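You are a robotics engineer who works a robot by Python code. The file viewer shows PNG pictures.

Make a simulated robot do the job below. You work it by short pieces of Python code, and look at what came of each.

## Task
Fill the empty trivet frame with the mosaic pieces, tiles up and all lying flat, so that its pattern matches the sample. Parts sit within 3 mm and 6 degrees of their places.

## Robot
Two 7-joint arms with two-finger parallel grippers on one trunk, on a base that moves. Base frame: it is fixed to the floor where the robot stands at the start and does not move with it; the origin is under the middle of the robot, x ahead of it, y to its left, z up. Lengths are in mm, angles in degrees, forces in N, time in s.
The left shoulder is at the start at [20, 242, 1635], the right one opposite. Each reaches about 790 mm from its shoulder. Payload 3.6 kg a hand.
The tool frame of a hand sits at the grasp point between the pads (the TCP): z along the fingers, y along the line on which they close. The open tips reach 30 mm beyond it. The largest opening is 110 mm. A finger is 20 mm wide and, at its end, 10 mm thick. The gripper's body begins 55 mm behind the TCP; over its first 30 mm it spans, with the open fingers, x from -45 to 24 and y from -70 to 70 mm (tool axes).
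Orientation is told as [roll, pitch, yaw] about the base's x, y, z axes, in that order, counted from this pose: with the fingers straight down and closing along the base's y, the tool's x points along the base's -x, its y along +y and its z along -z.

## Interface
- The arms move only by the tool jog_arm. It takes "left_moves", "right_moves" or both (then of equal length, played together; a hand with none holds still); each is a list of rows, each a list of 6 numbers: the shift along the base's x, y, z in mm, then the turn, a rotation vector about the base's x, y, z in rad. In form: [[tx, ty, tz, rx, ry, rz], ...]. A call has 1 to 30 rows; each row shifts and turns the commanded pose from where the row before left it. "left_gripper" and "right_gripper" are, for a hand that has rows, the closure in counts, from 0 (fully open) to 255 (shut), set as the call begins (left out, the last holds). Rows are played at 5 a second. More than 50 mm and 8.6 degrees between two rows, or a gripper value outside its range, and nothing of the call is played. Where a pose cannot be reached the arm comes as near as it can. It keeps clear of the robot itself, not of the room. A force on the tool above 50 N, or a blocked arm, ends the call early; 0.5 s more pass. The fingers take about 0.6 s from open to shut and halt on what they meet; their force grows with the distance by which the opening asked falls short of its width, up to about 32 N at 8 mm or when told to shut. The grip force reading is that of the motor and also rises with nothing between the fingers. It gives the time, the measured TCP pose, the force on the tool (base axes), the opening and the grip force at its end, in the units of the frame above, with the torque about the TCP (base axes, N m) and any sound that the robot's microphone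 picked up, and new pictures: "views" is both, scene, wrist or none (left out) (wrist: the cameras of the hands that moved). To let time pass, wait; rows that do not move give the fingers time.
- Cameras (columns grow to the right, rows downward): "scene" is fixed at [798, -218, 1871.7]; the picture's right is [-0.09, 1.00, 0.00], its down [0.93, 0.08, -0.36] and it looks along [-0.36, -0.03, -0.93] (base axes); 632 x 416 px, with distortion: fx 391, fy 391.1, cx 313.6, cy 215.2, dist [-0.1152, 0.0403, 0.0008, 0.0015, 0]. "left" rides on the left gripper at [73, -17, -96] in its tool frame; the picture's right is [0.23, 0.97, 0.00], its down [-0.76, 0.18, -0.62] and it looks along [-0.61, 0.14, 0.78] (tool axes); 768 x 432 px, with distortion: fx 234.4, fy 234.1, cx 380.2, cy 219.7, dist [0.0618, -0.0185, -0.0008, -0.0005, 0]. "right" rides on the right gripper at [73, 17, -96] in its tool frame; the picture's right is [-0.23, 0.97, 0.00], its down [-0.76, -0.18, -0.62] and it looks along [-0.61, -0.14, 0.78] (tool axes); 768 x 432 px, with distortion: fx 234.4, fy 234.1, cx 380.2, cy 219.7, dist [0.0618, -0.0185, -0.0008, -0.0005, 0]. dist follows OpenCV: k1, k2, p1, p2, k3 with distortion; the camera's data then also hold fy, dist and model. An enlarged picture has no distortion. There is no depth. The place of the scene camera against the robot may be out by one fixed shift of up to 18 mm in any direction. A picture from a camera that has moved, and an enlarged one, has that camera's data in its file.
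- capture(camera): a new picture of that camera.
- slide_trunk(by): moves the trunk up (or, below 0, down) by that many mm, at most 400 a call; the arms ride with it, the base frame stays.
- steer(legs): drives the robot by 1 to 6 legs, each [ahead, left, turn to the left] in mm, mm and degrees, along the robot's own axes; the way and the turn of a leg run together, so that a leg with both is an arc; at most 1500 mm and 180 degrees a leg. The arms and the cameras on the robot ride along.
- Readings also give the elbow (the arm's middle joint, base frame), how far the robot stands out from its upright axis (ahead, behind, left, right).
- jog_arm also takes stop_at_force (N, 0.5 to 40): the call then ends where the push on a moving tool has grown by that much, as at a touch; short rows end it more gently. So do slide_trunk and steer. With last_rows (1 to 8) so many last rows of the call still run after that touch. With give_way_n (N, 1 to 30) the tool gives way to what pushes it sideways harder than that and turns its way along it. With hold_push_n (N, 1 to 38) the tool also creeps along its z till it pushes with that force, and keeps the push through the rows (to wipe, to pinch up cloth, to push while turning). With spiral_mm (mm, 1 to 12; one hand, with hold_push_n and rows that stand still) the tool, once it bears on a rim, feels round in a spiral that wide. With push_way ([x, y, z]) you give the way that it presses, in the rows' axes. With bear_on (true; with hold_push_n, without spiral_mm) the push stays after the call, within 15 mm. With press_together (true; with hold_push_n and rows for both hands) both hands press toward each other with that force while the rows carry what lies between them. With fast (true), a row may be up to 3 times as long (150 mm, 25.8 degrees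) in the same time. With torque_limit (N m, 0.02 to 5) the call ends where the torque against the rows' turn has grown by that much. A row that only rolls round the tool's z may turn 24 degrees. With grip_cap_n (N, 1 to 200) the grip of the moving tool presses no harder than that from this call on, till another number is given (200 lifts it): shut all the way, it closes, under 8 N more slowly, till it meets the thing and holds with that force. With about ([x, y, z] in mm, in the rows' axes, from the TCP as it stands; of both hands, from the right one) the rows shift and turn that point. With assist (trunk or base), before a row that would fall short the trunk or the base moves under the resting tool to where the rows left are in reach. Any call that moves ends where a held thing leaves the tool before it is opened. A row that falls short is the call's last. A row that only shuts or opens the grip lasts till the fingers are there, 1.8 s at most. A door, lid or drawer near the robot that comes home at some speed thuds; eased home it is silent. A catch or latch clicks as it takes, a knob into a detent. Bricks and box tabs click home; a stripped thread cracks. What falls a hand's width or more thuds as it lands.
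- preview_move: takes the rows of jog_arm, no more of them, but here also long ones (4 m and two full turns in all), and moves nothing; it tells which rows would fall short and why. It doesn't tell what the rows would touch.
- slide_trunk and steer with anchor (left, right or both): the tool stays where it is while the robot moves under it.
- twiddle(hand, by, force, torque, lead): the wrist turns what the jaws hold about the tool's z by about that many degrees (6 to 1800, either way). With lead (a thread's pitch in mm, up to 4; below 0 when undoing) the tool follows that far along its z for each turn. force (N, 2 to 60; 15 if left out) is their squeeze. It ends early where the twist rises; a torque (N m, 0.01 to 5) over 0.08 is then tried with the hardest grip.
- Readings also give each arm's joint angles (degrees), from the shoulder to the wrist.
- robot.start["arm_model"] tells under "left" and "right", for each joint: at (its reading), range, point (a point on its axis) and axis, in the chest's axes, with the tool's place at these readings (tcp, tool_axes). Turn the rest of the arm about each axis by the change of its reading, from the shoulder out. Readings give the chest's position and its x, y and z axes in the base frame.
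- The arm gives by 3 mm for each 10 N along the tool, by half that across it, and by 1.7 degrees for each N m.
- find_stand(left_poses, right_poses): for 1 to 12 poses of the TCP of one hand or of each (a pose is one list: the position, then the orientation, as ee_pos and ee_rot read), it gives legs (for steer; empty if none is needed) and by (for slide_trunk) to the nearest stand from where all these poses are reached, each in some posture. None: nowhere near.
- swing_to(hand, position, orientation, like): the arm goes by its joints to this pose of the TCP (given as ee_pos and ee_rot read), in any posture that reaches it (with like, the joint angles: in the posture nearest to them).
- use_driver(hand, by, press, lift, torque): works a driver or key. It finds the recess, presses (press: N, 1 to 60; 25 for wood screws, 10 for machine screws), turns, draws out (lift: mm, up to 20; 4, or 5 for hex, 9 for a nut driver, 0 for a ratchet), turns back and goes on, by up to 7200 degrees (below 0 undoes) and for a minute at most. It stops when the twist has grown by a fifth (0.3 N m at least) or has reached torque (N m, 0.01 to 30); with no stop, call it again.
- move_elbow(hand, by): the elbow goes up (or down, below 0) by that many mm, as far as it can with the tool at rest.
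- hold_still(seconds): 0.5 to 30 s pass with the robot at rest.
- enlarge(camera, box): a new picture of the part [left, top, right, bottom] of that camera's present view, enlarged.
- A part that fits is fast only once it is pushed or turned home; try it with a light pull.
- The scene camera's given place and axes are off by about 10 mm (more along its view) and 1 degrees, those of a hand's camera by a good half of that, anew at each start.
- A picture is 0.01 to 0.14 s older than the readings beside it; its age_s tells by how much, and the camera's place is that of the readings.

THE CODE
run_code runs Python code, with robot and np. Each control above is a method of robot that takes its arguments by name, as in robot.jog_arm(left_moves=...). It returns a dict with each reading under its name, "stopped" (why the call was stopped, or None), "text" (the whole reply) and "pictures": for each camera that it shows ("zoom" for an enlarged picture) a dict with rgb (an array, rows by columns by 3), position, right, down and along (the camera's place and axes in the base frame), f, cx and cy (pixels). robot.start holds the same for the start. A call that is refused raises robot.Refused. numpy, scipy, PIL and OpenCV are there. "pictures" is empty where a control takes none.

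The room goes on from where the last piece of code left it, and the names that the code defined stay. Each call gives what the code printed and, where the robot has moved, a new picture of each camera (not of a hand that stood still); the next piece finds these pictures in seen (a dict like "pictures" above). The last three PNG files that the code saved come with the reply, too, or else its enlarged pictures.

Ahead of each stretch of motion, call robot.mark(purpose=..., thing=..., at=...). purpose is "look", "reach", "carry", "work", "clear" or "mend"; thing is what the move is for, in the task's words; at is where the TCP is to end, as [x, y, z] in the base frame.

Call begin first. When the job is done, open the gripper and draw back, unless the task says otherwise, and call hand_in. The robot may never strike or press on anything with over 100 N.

Request:
begin()

```text
The code runs in /workdir/runs/start0.
t: 0.0
left_ee_pos: [285.5, 9.5, 1114.0]
left_ee_rot: [0.0, 0.0, 0.0]
left_ft_force: [-0.4, 0.3, 0.5]
left_moment: [0.04, 0.01, -0.03]
left_gripper_width: 109.8
left_finger_force: 0.0
left_joint angles: [5.9, -3.0, -42.9, 84.5, 37.7, -110.7, 78.9]
left_elbow: [75.8, 209.0, 1325.5]
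right_ee_pos: [239.7, -644.9, 1234.7]
right_ee_rot: [0.0, -0.1, -0.1]
right_ft_force: [0.3, -1.3, 0.4]
right_moment: [0.01, -0.02, -0.01]
right_gripper_width: 109.9
right_finger_force: 0.0
right_joint angles: [-9.2, 43.6, 34.8, 77.7, 80.5, -117.9, 6.2]
right_elbow: [8.4, -468.6, 1419.0]
trunk travel left (down, up): [-748.0, 15.0]
robot x, y, heading: [-1.5, 0.4, 0.1]
stands out: [336.0, 270.0, 304.0, 715.0]
chest position: [-0.5, -0.9, 1635.6]
chest axes: [[1.0, 0.0, 0.0002], [0.0, 1.0, 0.0003], [-0.0002, -0.0003, 1.0]]
at 0 s; pictures: scene, right, left
```

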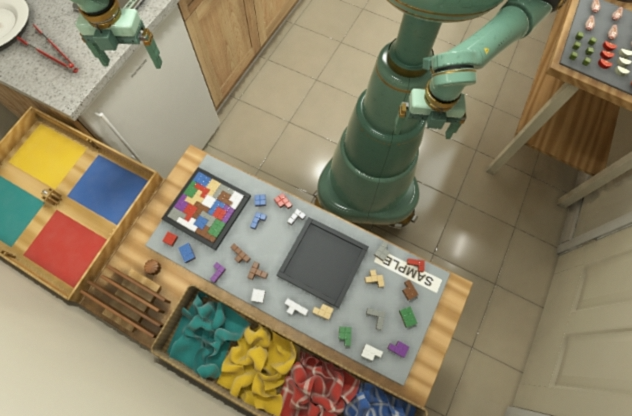

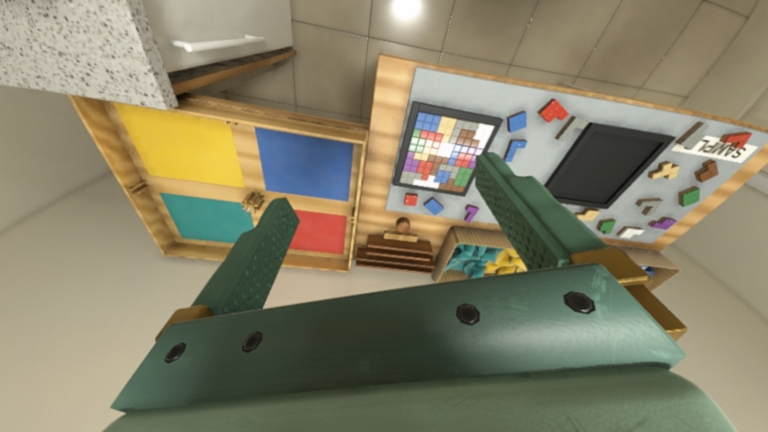

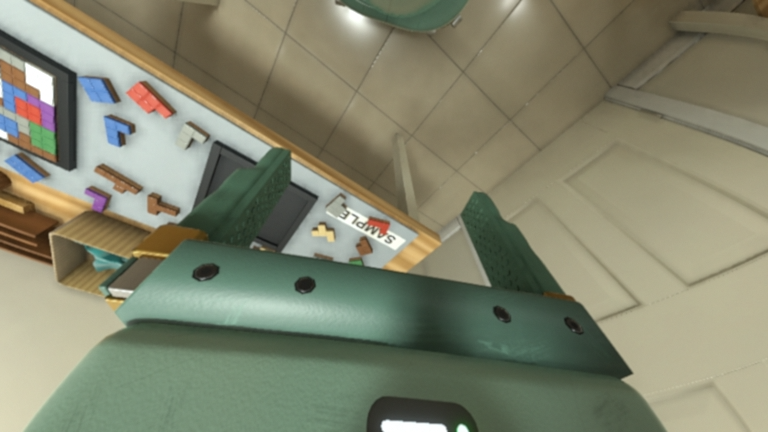

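```python
from PIL import Image
import cv2
def save(p,name): Image.fromarray(p['rgb']).save(name)
print(robot.start.keys())
r=robot.enlarge(camera='scene',box=[150,155,260,260]); p=r['pictures']['zoom']; print({k:v for k,v in p.items() if k!='rgb'}, p['rgb'].shape); save(p,'a.png'); Zs=p
r=robot.enlarge(camera='scene',box=[150,180,350,330]); p=r['pictures']['zoom']; save(p,'b.png'); Z1=p
r=robot.enlarge(camera='scene',box=[270,215,470,375]); p=r['pictures']['zoom']; save(p,'c.png'); Z2=p
print(robot.start['pictures']['scene'].keys())
```

```text
dict_keys(['stopped', 'text', 't', 'left_ee_pos', 'left_ee_rot', 'left_ft_force', 'left_moment', 'left_gripper_width', 'left_finger_force', 'left_joint angles', 'left_elbow', 'right_ee_pos', 'right_ee_rot', 'right_ft_force', 'right_moment', 'right_gripper_width', 'right_finger_force', 'right_joint angles', 'right_elbow', 'trunk travel left (down, up)', 'robot x, y, heading', 'stands out', 'chest position', 'chest axes', 'pictures', 'arm_model'])
{'position': array([ 798. , -218. , 1871.7]), 'right': array([-0.0891,  0.996 ,  0.    ]), 'down': array([ 0.9285,  0.083 , -0.3619]), 'along': array([-0.3605, -0.0322, -0.9322]), 'f': 1509.1, 'cx': 743.3, 'cy': 238.3, 'age_s': 0.034} (415, 632, 3)
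dict_keys(['position', 'right', 'down', 'along', 'f', 'cx', 'cy', 'fy', 'dist', 'model', 'age_s', 'rgb'])
at 0 s; pictures: a.png, b.png, c.png
```

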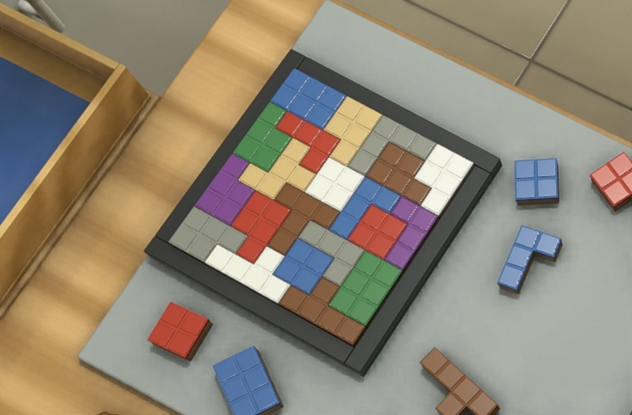

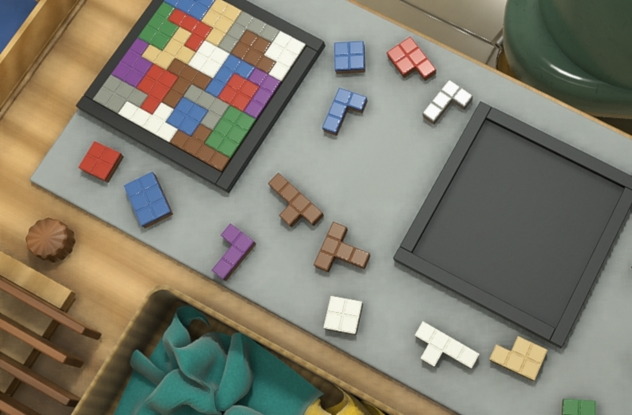

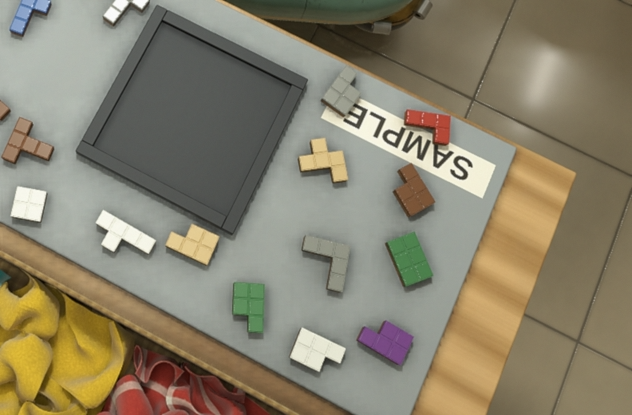

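```python
def zoom(cam,box,name=None):
    r=robot.enlarge(camera=cam,box=box); p=r['pictures']['zoom']
    if name: save(p,name)
    return p
Zs=zoom('scene',[160,162,256,252]); print({k:v for k,v in Zs.items() if k!='rgb'}, Zs['rgb'].shape)
Image.fromarray(Zs['rgb']).resize((1264,832),Image.LANCZOS).save('a.png')
Zr=zoom('right',[385,90,515,205]); print({k:v for k,v in Zr.items() if k!='rgb'}, Zr['rgb'].shape)
Image.fromarray(Zr['rgb']).resize((1536,864),Image.LANCZOS).save('b.png')
print(robot.start['arm_model'])
```

```text
{'position': array([ 798. , -218. , 1871.7]), 'right': array([-0.0891,  0.996 ,  0.    ]), 'down': array([ 0.9285,  0.083 , -0.3619]), 'along': array([-0.3605, -0.0322, -0.9322]), 'f': 1766.2, 'cx': 800.9, 'cy': 245.6, 'age_s': 0.034} (415, 632, 3)
{'position': array([ 165.1, -627.3, 1331.6]), 'right': array([2.281e-01, 9.737e-01, 3.000e-04]), 'down': array([ 0.7621, -0.1787,  0.6223]), 'along': array([ 0.606 , -0.1417, -0.7828]), 'f': 901.4, 'cx': 120.0, 'cy': 490.5, 'age_s': 0.045} (435, 768, 3)
{'left': {'at': [5.87, -2.97, -42.91, 84.51, 37.73, -110.69, 78.88], 'range': [[-66.0, 170.0], [-23.0, 147.0], [-147.0, 147.0], [2.0, 144.0], [-164.0, 164.0], [-164.0, 164.0], [-172.0, 172.0]], 'point': [[19.7, 174.1, 0.2], [19.7, 242.1, 0.2], [29.3, 237.3, -92.8], [72.8, 206.1, -306.5], [141.1, 143.6, -334.3], [284.4, 10.1, -331.4], [284.4, 10.1, -386.4]], 'axis': [[0.0, -1.0, 0.0003], [0.9947, 0.0, 0.1025], [-0.1024, 0.0521, 0.9934], [-0.6812, -0.7314, -0.0319], [-0.7314, 0.6818, -0.0148], [-0.8496, -0.1669, 0.5003], [0.0001, 0.0003, 1.0]], 'slides': [False, False, False, False, False, False, False], 'tcp': [284.3, 10.0, -521.4], 'tool_axes': [[-1.0, 0.0, 0.0001], [0.0, 1.0, -0.0003], [-0.0001, -0.0003, -1.0]]}, 'right': {'at': [-9.22, 43.63, 34.77, 77.72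, 80.53, -117.85, 6.2], 'range': [[-66.0, 170.0], [-23.0, 147.0], [-147.0, 147.0], [2.0, 144.0], [-164.0, 164.0], [-164.0, 164.0], [-172.0, 172.0]], 'point': [[19.7, -173.3, 0.3], [19.7, -241.3, 0.3], [8.9, -305.9, -66.5], [9.1, -468.7, -215.0], [76.8, -536.5, -227.8], [239.1, -644.2, -208.3], [239.1, -644.2, -263.3]], 'axis': [[0.0, -1.0, 0.0003], [-0.9871, 0.0, 0.16], [-0.1158, -0.6902, -0.7143], [-0.4723, -0.5943, 0.6509], [0.8292, -0.55, 0.0994], [0.0921, -0.8609, -0.5003], [-0.0008, 0.0001, -1.0]], 'slides': [False, False, False, False, False, False, False], 'tcp': [239.0, -644.2, -398.3], 'tool_axes': [[-1.0, 0.0012, 0.0008], [0.0012, 1.0, 0.0001], [-0.0008, 0.0001, -1.0]]}}
at 0 s; pictures: a.png, b.png
```

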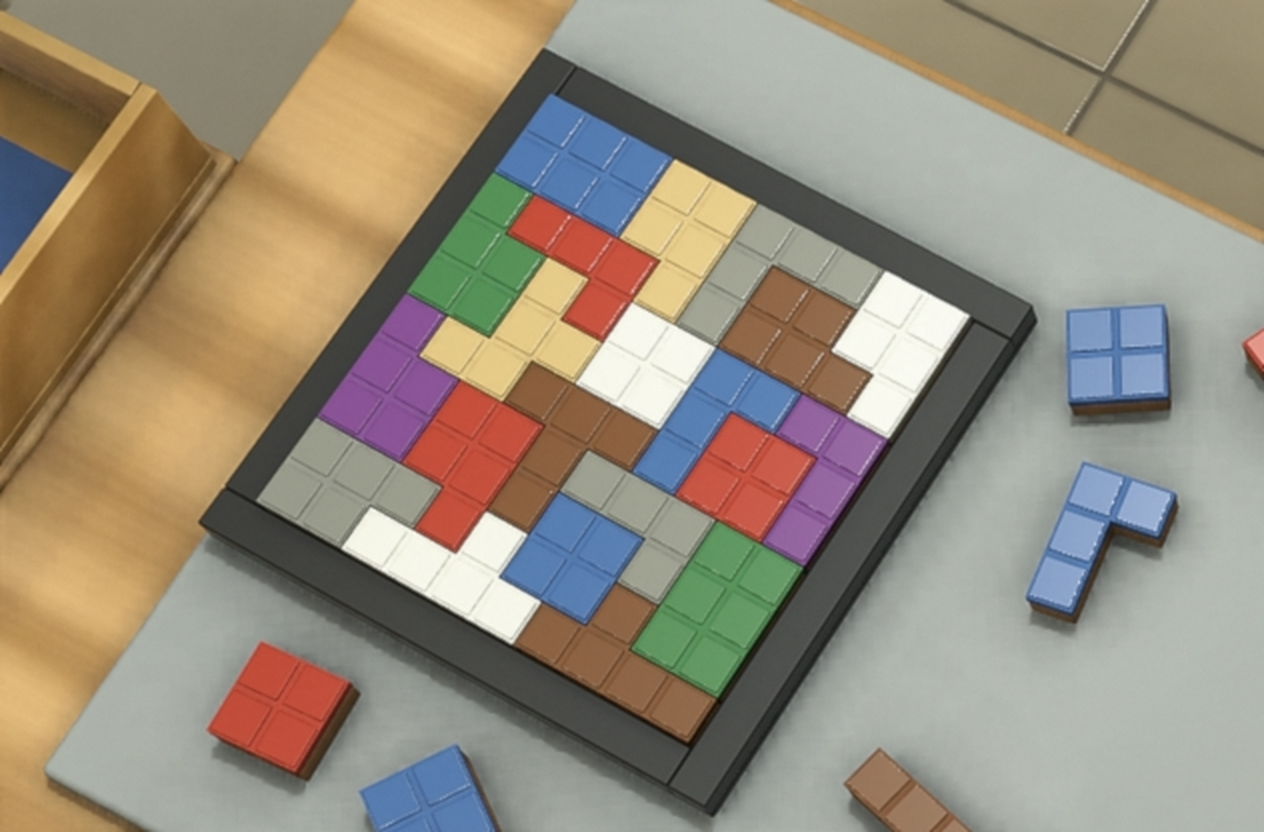

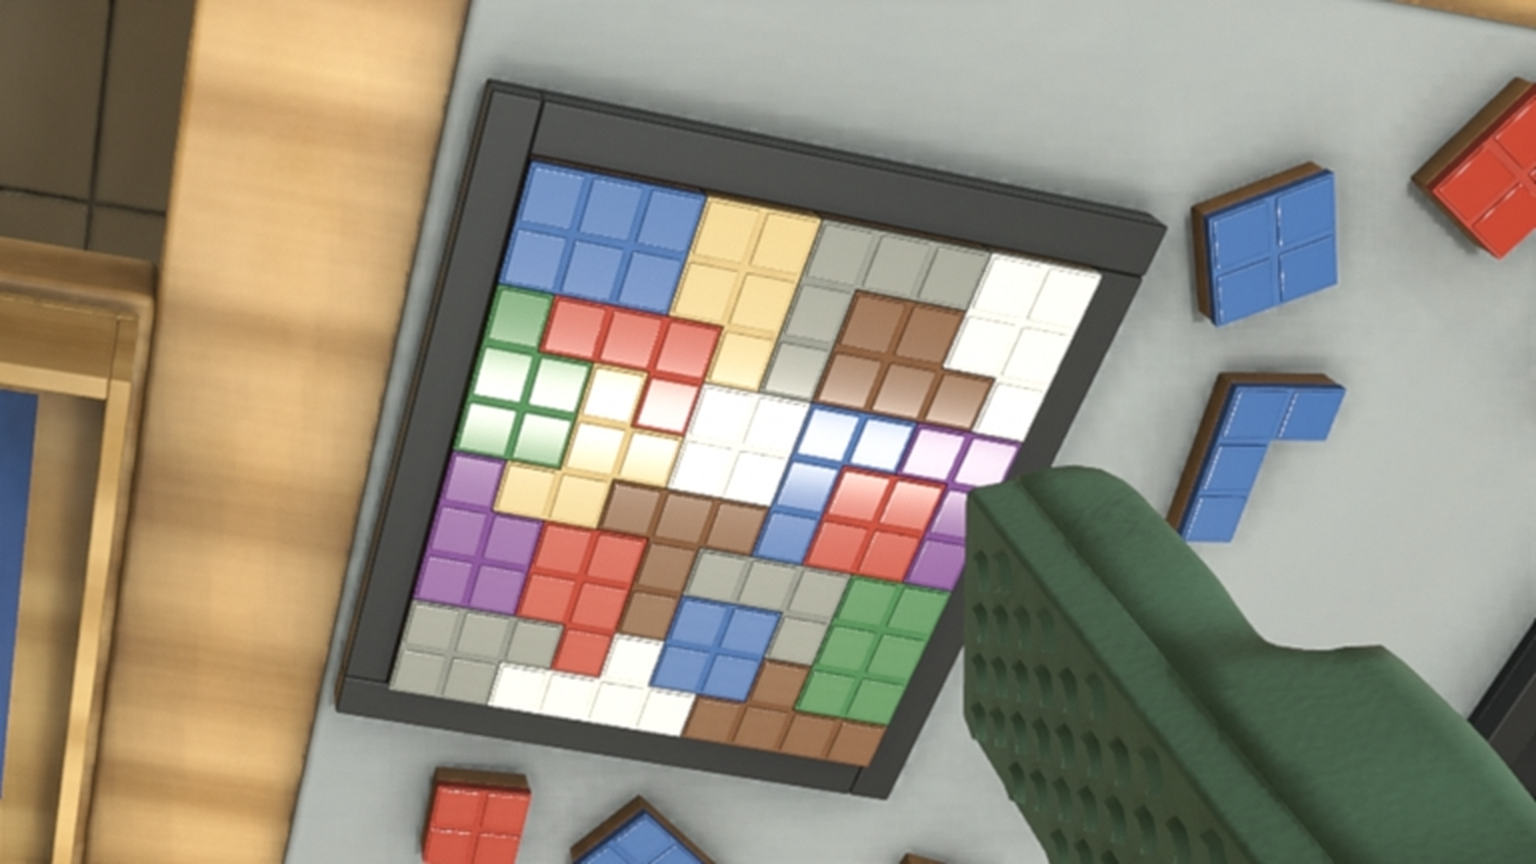

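```python
def ray(p,u,v):
    if 'dist' in p and p.get('dist') is not None:
        K=np.array([[p['f'],0,p['cx']],[0,p.get('fy',p['f']),p['cy']],[0,0,1]])
        x,y=cv2.undistortPointsIter(np.array([[[u,v]]],float),K,np.array(p['dist'],float),None,None,(3,100,1e-9))[0,0]
    else:
        x=(u-p['cx'])/p['f']; y=(v-p['cy'])/p['f']
    d=x*np.array(p['right'])+y*np.array(p['down'])+np.array(p['along'])
    return np.array(p['position'],float), d/np.linalg.norm(d)
def tri(rays):
    A=np.zeros((3,3));b=np.zeros(3)
    for o,d in rays:
        M=np.eye(3)-np.outer(d,d);A+=M;b+=M@o
    X=np.linalg.solve(A,b)
    return X,[np.linalg.norm(np.cross(X-o,d)) for o,d in rays]
def onz(p,u,v,z):
    o,d=ray(p,u,v); return o+d*(z-o[2])/d[2]
np.set_printoptions(precision=2,suppress=True,linewidth=160)
cs=[(553,94),(970,316),(691,741),(258,498)]
cr=[(532,161),(1101,273),(868,765),(390,686)]
P=[]
for a,b in zip(cs,cr):
    X,e=tri([ray(Zs,a[0]/2-.25,a[1]/2.005-.25),ray(Zr,b[0]/2-.25,b[1]/1.986-.25)]);print(X,e);P.append(X)
P=np.array(P);print([np.linalg.norm(P[i]-P[(i+1)%4]) for i in range(4)])
Zl=zoom('left',[60,60,230,160]); Image.fromarray(Zl['rgb']).resize((1536,864),Image.LANCZOS).save('a.png')
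Zl2=zoom('left',[280,180,420,275]); Image.fromarray(Zl2['rgb']).resize((1536,864),Image.LANCZOS).save('b.png')
Zf=zoom('scene',[272,212,374,312]); Image.fromarray(Zf['rgb']).resize((1264,832),Image.LANCZOS).save('c.png')
print(Zl['rgb'].shape,Zl2['rgb'].shape,Zf['rgb'].shape)
```

```text
[ 299.08 -591.72  865.69] [np.float64(8.05132650005211), np.float64(8.051326500051793)]
[ 360.62 -451.11  858.05] [np.float64(6.223187955123962), np.float64(6.2231879551239295)]
[ 504.04 -512.1   852.06] [np.float64(8.449509481621185), np.float64(8.449509481620945)]
[ 440.81 -654.37  856.91] [np.float64(10.955173800950996), np.float64(10.95517380095092)]
[np.float64(153.67630524025375), np.float64(155.96543891218263), np.float64(155.7687347630045), np.float64(155.21874012196864)]
(435, 768, 3) (435, 768, 3) (415, 632, 3)
at 0 s; pictures: a.png, b.png, c.png
```

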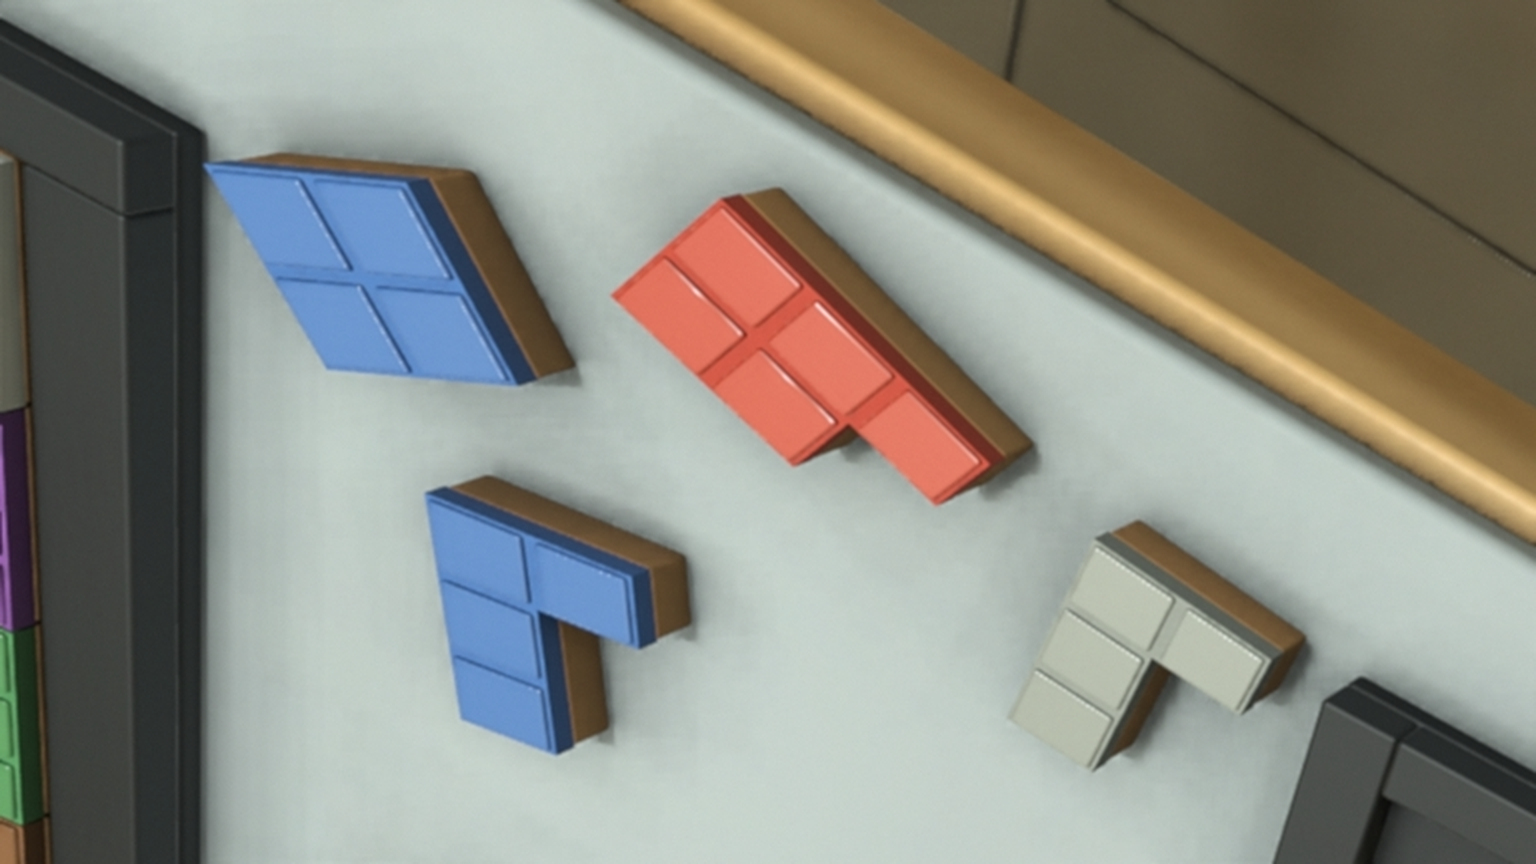

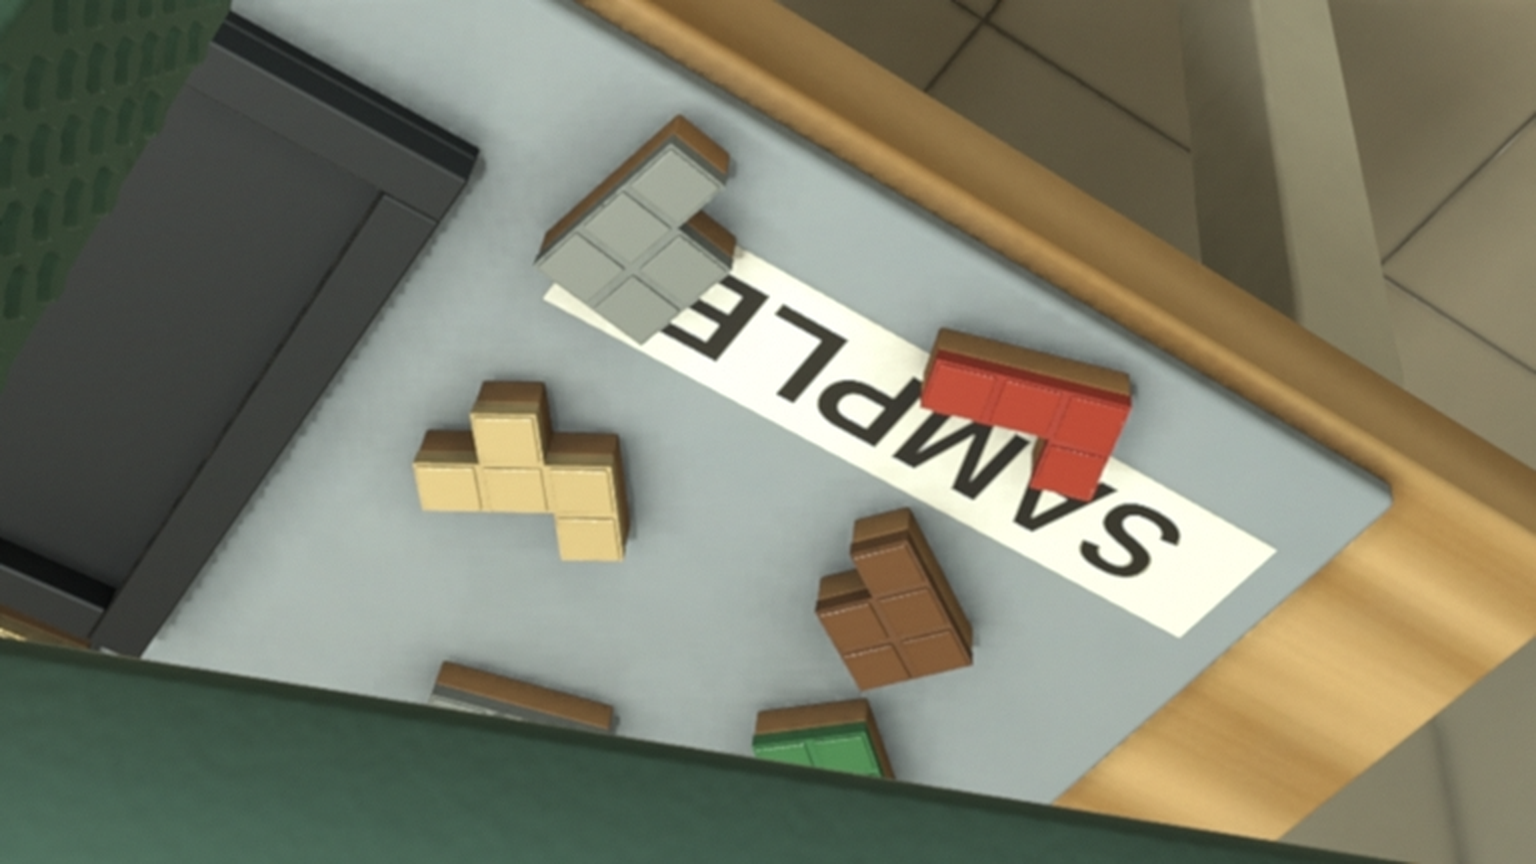

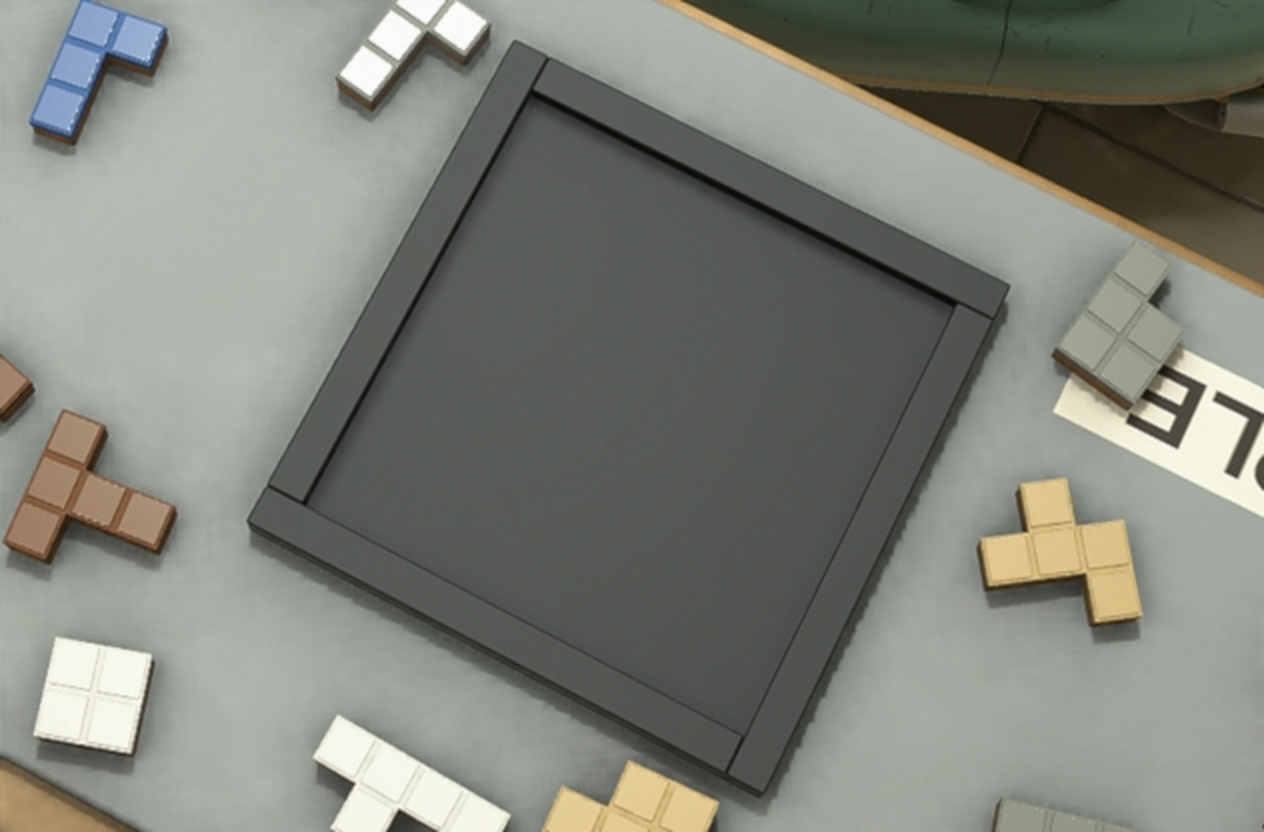

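```python
S0=robot.start['pictures']['scene']
for n,uv in dict(t1=(190,147),t2=(472,283),m1=(206,154),m2=(449,273),m3=(404,385),m4=(147,246),fr=(322,262)).items(): print(n,onz(S0,*uv,845))
def proj(p,X):
    X=np.atleast_2d(X)-np.array(p['position'])
    z=X@np.array(p['along']);x=X@np.array(p['right'])/z;y=X@np.array(p['down'])/z
    if p.get('dist') is not None:
        k1,k2,p1,p2,k3=p['dist'];r2=x*x+y*y;s=1+k1*r2+k2*r2**2+k3*r2**3
        x,y=x*s+2*p1*x*y+p2*(r2+2*x*x),y*s+p1*(r2+2*y*y)+2*p2*x*y
    return np.stack([p['f']*x+p['cx'],p.get('fy',p['f'])*y+p['cy']],1)
SZ=[]
for (u,v) in [(205,190),(205,228),(185,255),(240,268),(275,212),(322,242),(322,282),(290,305),(395,268),(390,305),(365,340),(400,340)]:
    SZ.append(zoom('scene',[u-52,v-34,u+52,v+34]))
print([(p['f'],p['rgb'].shape) for p in SZ])
def ortho(pics,x0,x1,y0,y1,z,s):
    xs=np.arange(x0,x1,1/s);ys=np.arange(y0,y1,1/s)
    Y,X=np.meshgrid(ys,xs);Pw=np.stack([X.ravel(),Y.ravel(),np.full(X.size,z)],1)
    out=np.zeros(X.shape+(3,),np.uint8)
    for p in pics:
        uv=proj(p,Pw).astype(np.float32);h,w=p['rgb'].shape[:2]
        mu=uv[:,0].reshape(X.shape);mv=uv[:,1].reshape(X.shape)
        im=cv2.remap(p['rgb'],mu,mv,cv2.INTER_LINEAR);m=(mu>1)&(mu<w-2)&(mv>1)&(mv<h-2);out[m]=im[m]
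    return out
o=ortho([S0]+SZ,200,880,-760,220,858,1.5);Image.fromarray(o).save('a.png')
p=zoom('left',[110,70,190,125]);print(p['f']);Image.fromarray(p['rgb']).resize((1536,870),Image.LANCZOS).save('b.png')
p=zoom('left',[0,30,110,175]);print(p['f']);Image.fromarray(p['rgb']).resize((1536,870),Image.LANCZOS).save('c.png')
```

```text
t1 [ 210.73 -652.21  845.  ]
t2 [557.65 188.01 845.  ]
m1 [ 231.3  -597.17  845.  ]
m2 [535.05 125.52 845.  ]
m3 [827.84   7.95 845.  ]
m4 [ 534.19 -709.17  845.  ]
fr [ 533.68 -218.89  845.  ]
[(2292.7, (415, 632, 3)), (2298.5, (415, 632, 3)), (2265.9, (415, 632, 3)), (2324.1, (415, 632, 3)), (2358.3, (415, 632, 3)), (2364.6, (415, 632, 3)), (2354.3, (415, 632, 3)), (2325.7, (415, 632, 3)), (2326.1, (415, 632, 3)), (2301.7, (415, 632, 3)), (2275.3, (415, 632, 3)), (2246.6, (415, 632, 3))]
1912.3
702.7
at 0 s; pictures: a.png, b.png, c.png
```

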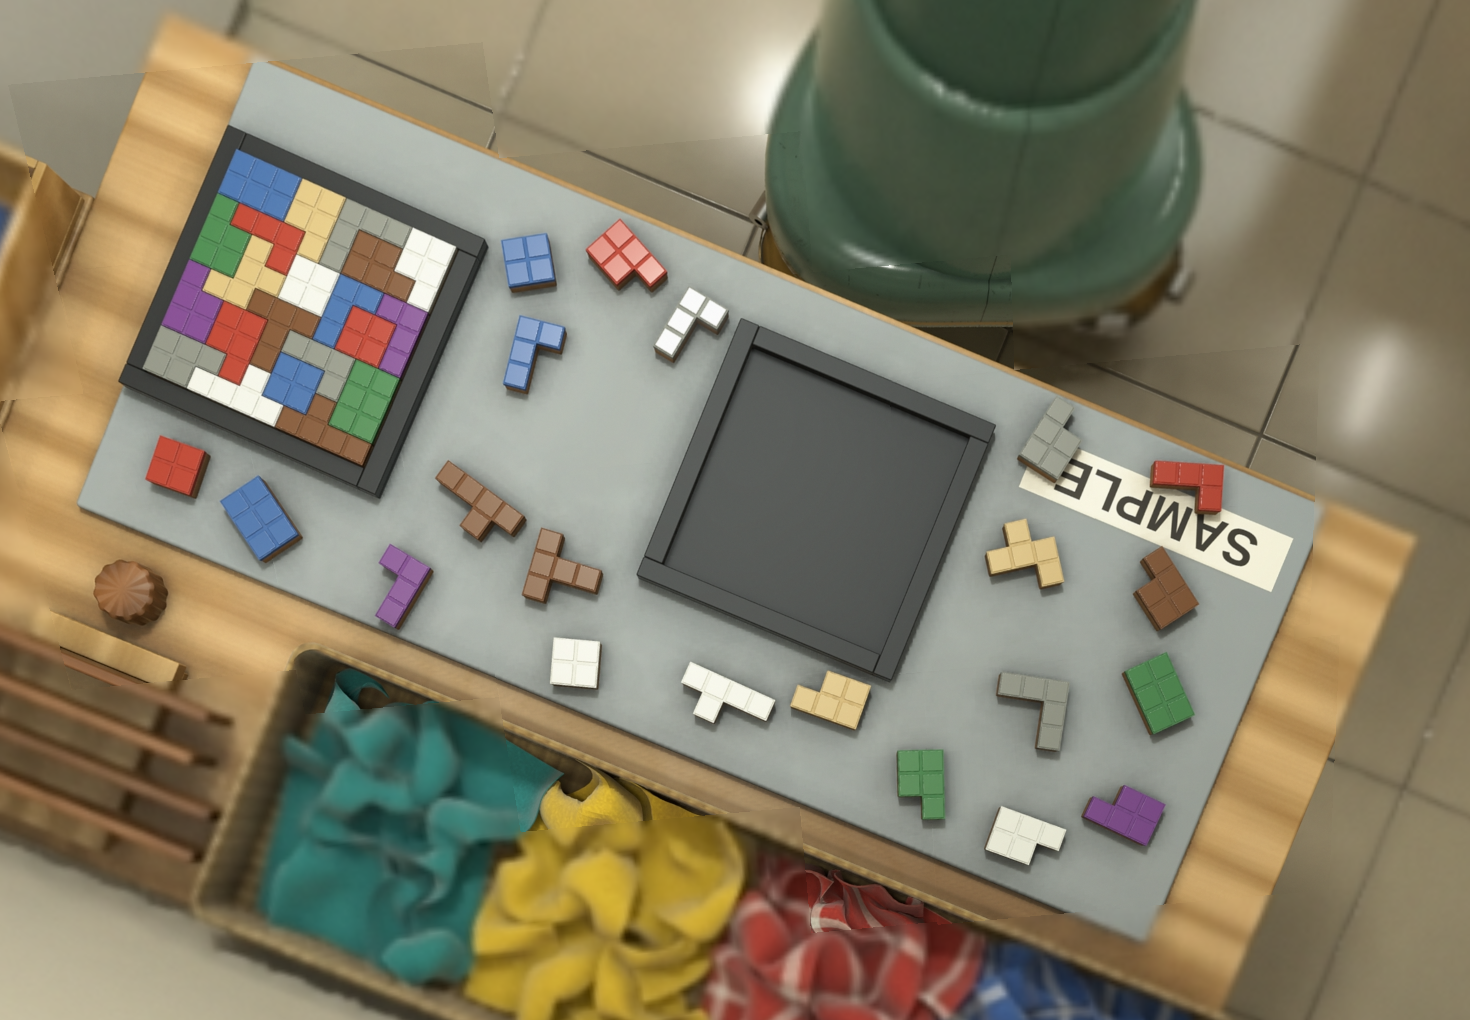

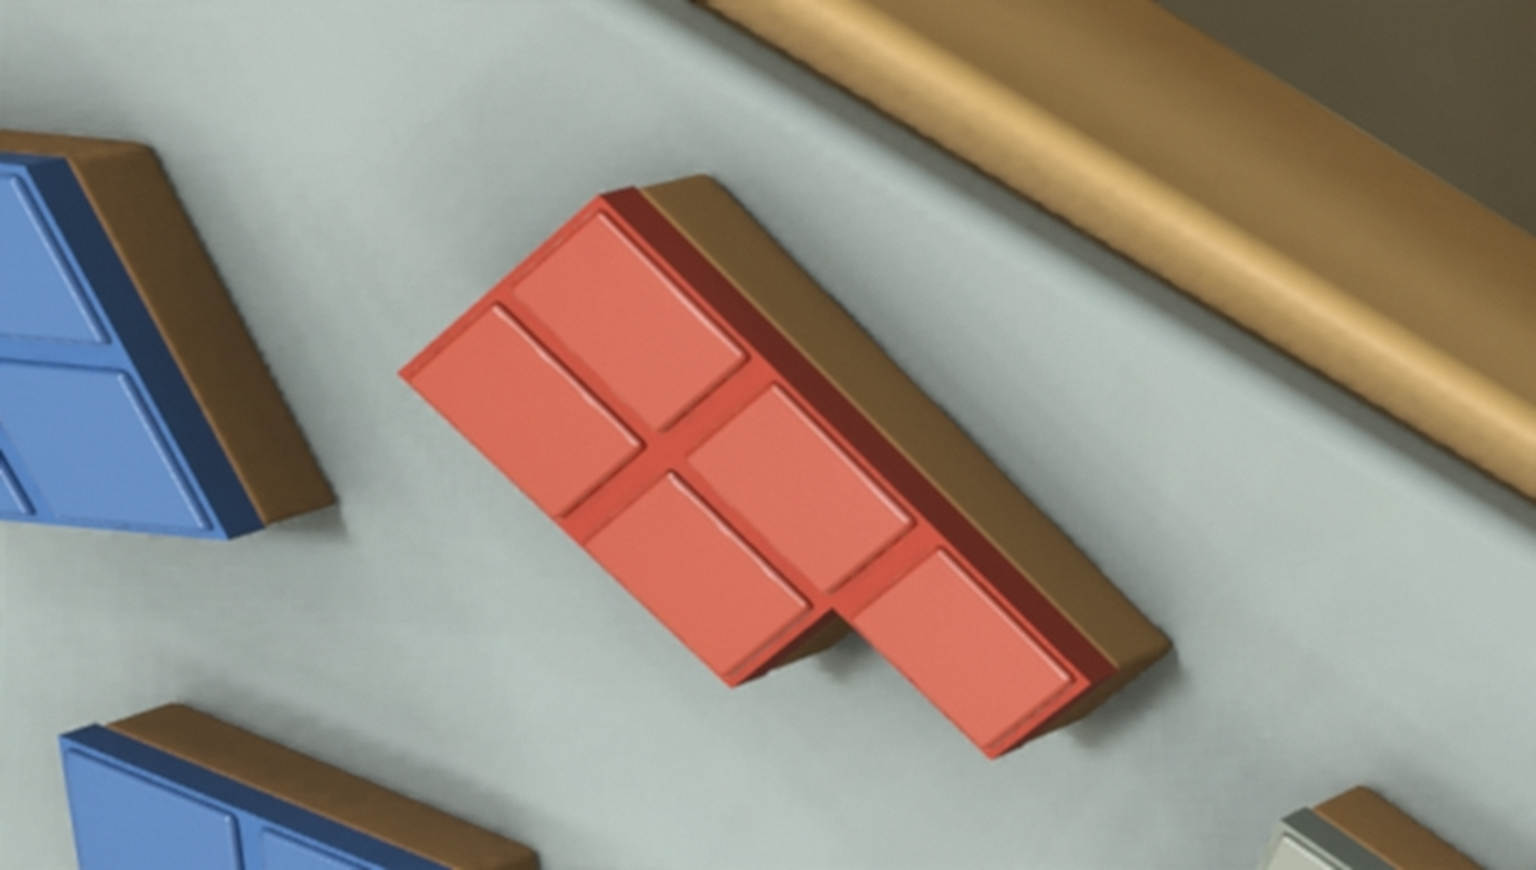

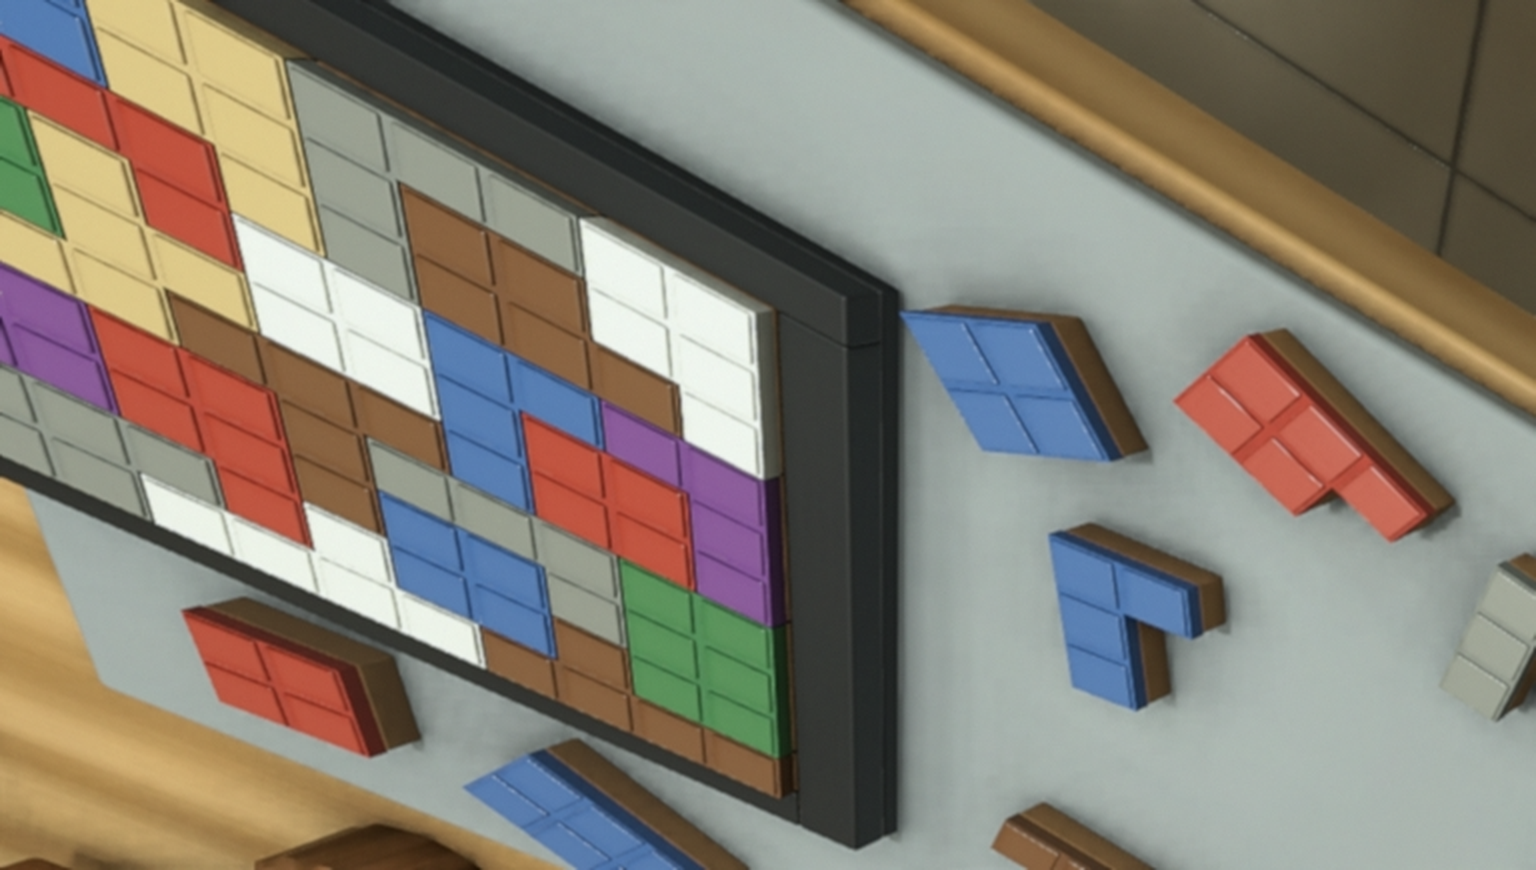

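```python
lib=r'''
import numpy as np, cv2
from PIL import Image
from scipy.spatial.transform import Rotation as Rot
from scipy.optimize import least_squares
from scipy import ndimage as ndi
GRID=["BBBYYGGGWW",
      "BBBYYGNNWW",
      "gRRRYGNNNW",
      "ggyRwwbbpp",
      "ggyywwbrrp",
      "Pyynnnbrrp",
      "PPQQnsssEE",
      "PPQQnccsEE",
      "HHHQVccmEE",
      "HHVVVVmmmm"]
NAME=dict(B='blue 2x3',Y='tan P',G='grey V',W='white P',N='brown P',g='green P',R='red L',y='tan F',w='white square',b='blue L',p='purple L',r='red square',P='purple P',n='brown T',Q='red P',s='grey L',E='green 2x3',c='blue square',H='grey P',V='white Y',m='brown Y')
CELLS={k:[(r,c) for r in range(10) for c in range(10) if GRID[r][c]==k] for k in NAME}
CEN={k:np.mean(CELLS[k],0)+.5 for k in NAME}
def R2(t): return np.array([[np.cos(t),-np.sin(t)],[np.sin(t),np.cos(t)]])
def Rz(t): return Rot.from_rotvec([0,0,t]).as_matrix()
def uedges(k):
    # unit boundary edges: mid (cell units, about the centroid), outward normal
    E=[]
    for (r,c) in CELLS[k]:
        for n in [(1,0),(-1,0),(0,1),(0,-1)]:
            if (r+n[0],c+n[1]) not in CELLS[k]:
                E.append((np.array([r+.5+.5*n[0],c+.5+.5*n[1]])-CEN[k],np.array(n,float)))
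    return E
UE={k:uedges(k) for k in NAME}
def segs(k):
    M=[];N=[]
    for m,n in UE[k]:
        t=np.array([-n[1],n[0]])
        for s in (-.21,.21): M.append(m+s*t);N.append(n)
    return np.array(M),np.array(N)
SEG={k:segs(k) for k in NAME}
'''
open('lib1.py','w').write(lib); exec(lib)
cen0=dict(c=(528,260),Q=(625,255),s=(690,320),b=(530,345),r=(177,465),B=(259,518),p=(405,582),m=(480,502),n=(555,570),w=(576,662),V=(724,695),Y=(835,700),g=(922,780),W=(1022,835),P=(1128,814),G=(1040,703),E=(1159,693),y=(1026,555),N=(1166,592),R=(1195,482),H=(1051,442))
of=cv2.GaussianBlur(o.astype(np.float32),(0,0),1.0)
gx=cv2.Sobel(of,-1,0,1);gy=cv2.Sobel(of,-1,1,0)
PP={}
for k,(cu,cv_) in cen0.items():
    M,N=SEG[k];best=(-1,)
    d=np.arange(-9,10);DX,DY=np.meshgrid(d,d,indexing='ij')
    for t in np.radians(np.arange(-180,180,1.5)):
        m=(M*15.4*1.5)@R2(t).T;n=N@R2(t).T
        ii=np.round(cv_+DX[...,None]+m[:,0]).astype(int);jj=np.round(cu+DY[...,None]+m[:,1]).astype(int)
        g=np.linalg.norm(gx[ii,jj]*n[:,0,None]+gy[ii,jj]*n[:,1,None],axis=-1)
        s=np.sqrt(g).mean(-1);i=np.unravel_index(s.argmax(),s.shape)
        if s[i]>best[0]:best=(s[i],200+(cv_+DX[i])/1.5,-760+(cu+DY[i])/1.5,t)
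    PP[k]=np.array(best[1:]);print(k,PP[k][:2],np.degrees(PP[k][2]).round(1),round(float(best[0]),1))
im=o.copy()
for k in PP:
    for m,n in UE[k]:
        t=np.array([-n[1],n[0]]);q=[(R2(PP[k][2])@((m+s*t)*15.4)+PP[k][:2]-[200,-760])*1.5 for s in(-.5,.5)]
        cv2.line(im,(int(q[0][1]*16),int(q[0][0]*16)),(int(q[1][1]*16),int(q[1][0]*16)),(255,0,255),1,cv2.LINE_AA,4)
Image.fromarray(im).save('a.png')
Zb1=zoom('left',[0,150,180,310]);Image.fromarray(Zb1['rgb']).resize((1536,870),Image.LANCZOS).save('b.png')
Zb2=zoom('right',[340,180,540,300]);Image.fromarray(Zb2['rgb']).resize((1536,870),Image.LANCZOS).save('c.png')
```

```text
c [ 372.   -409.33] -171.0 14.7
Q [ 368.67 -343.33] 42.0 16.5
s [ 412.67 -300.67] 58.5 19.5
b [ 430.67 -407.33] -13.5 15.2
r [ 510. -644.] -108.0 15.7
B [ 544.67 -588.  ] 124.5 14.3
p [ 588.   -493.33] -30.0 13.2
m [ 534.   -441.33] 145.5 12.9
n [ 578. -390.] 73.5 14.4
w [ 641.33 -377.33] -94.5 22.3
V [ 662.67 -277.33] 154.5 23.2
Y [ 666. -204.] -109.5 19.8
g [ 719.33 -144.  ] -178.5 11.7
W [756.67 -78.67] 70.5 23.1
P [742.67  -8.  ] 64.5 12.4
G [668.67 -66.  ] -99.0 12.5
E [661.33  13.33] 24.0 11.8
y [569.33 -75.33] 102.0 18.6
N [592.67  17.33] 123.0 12.5
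R [520.  36.] -3.0 14.7
H [499.33 -55.33] -34.5 12.3
at 0 s; pictures: a.png, b.png, c.png
```

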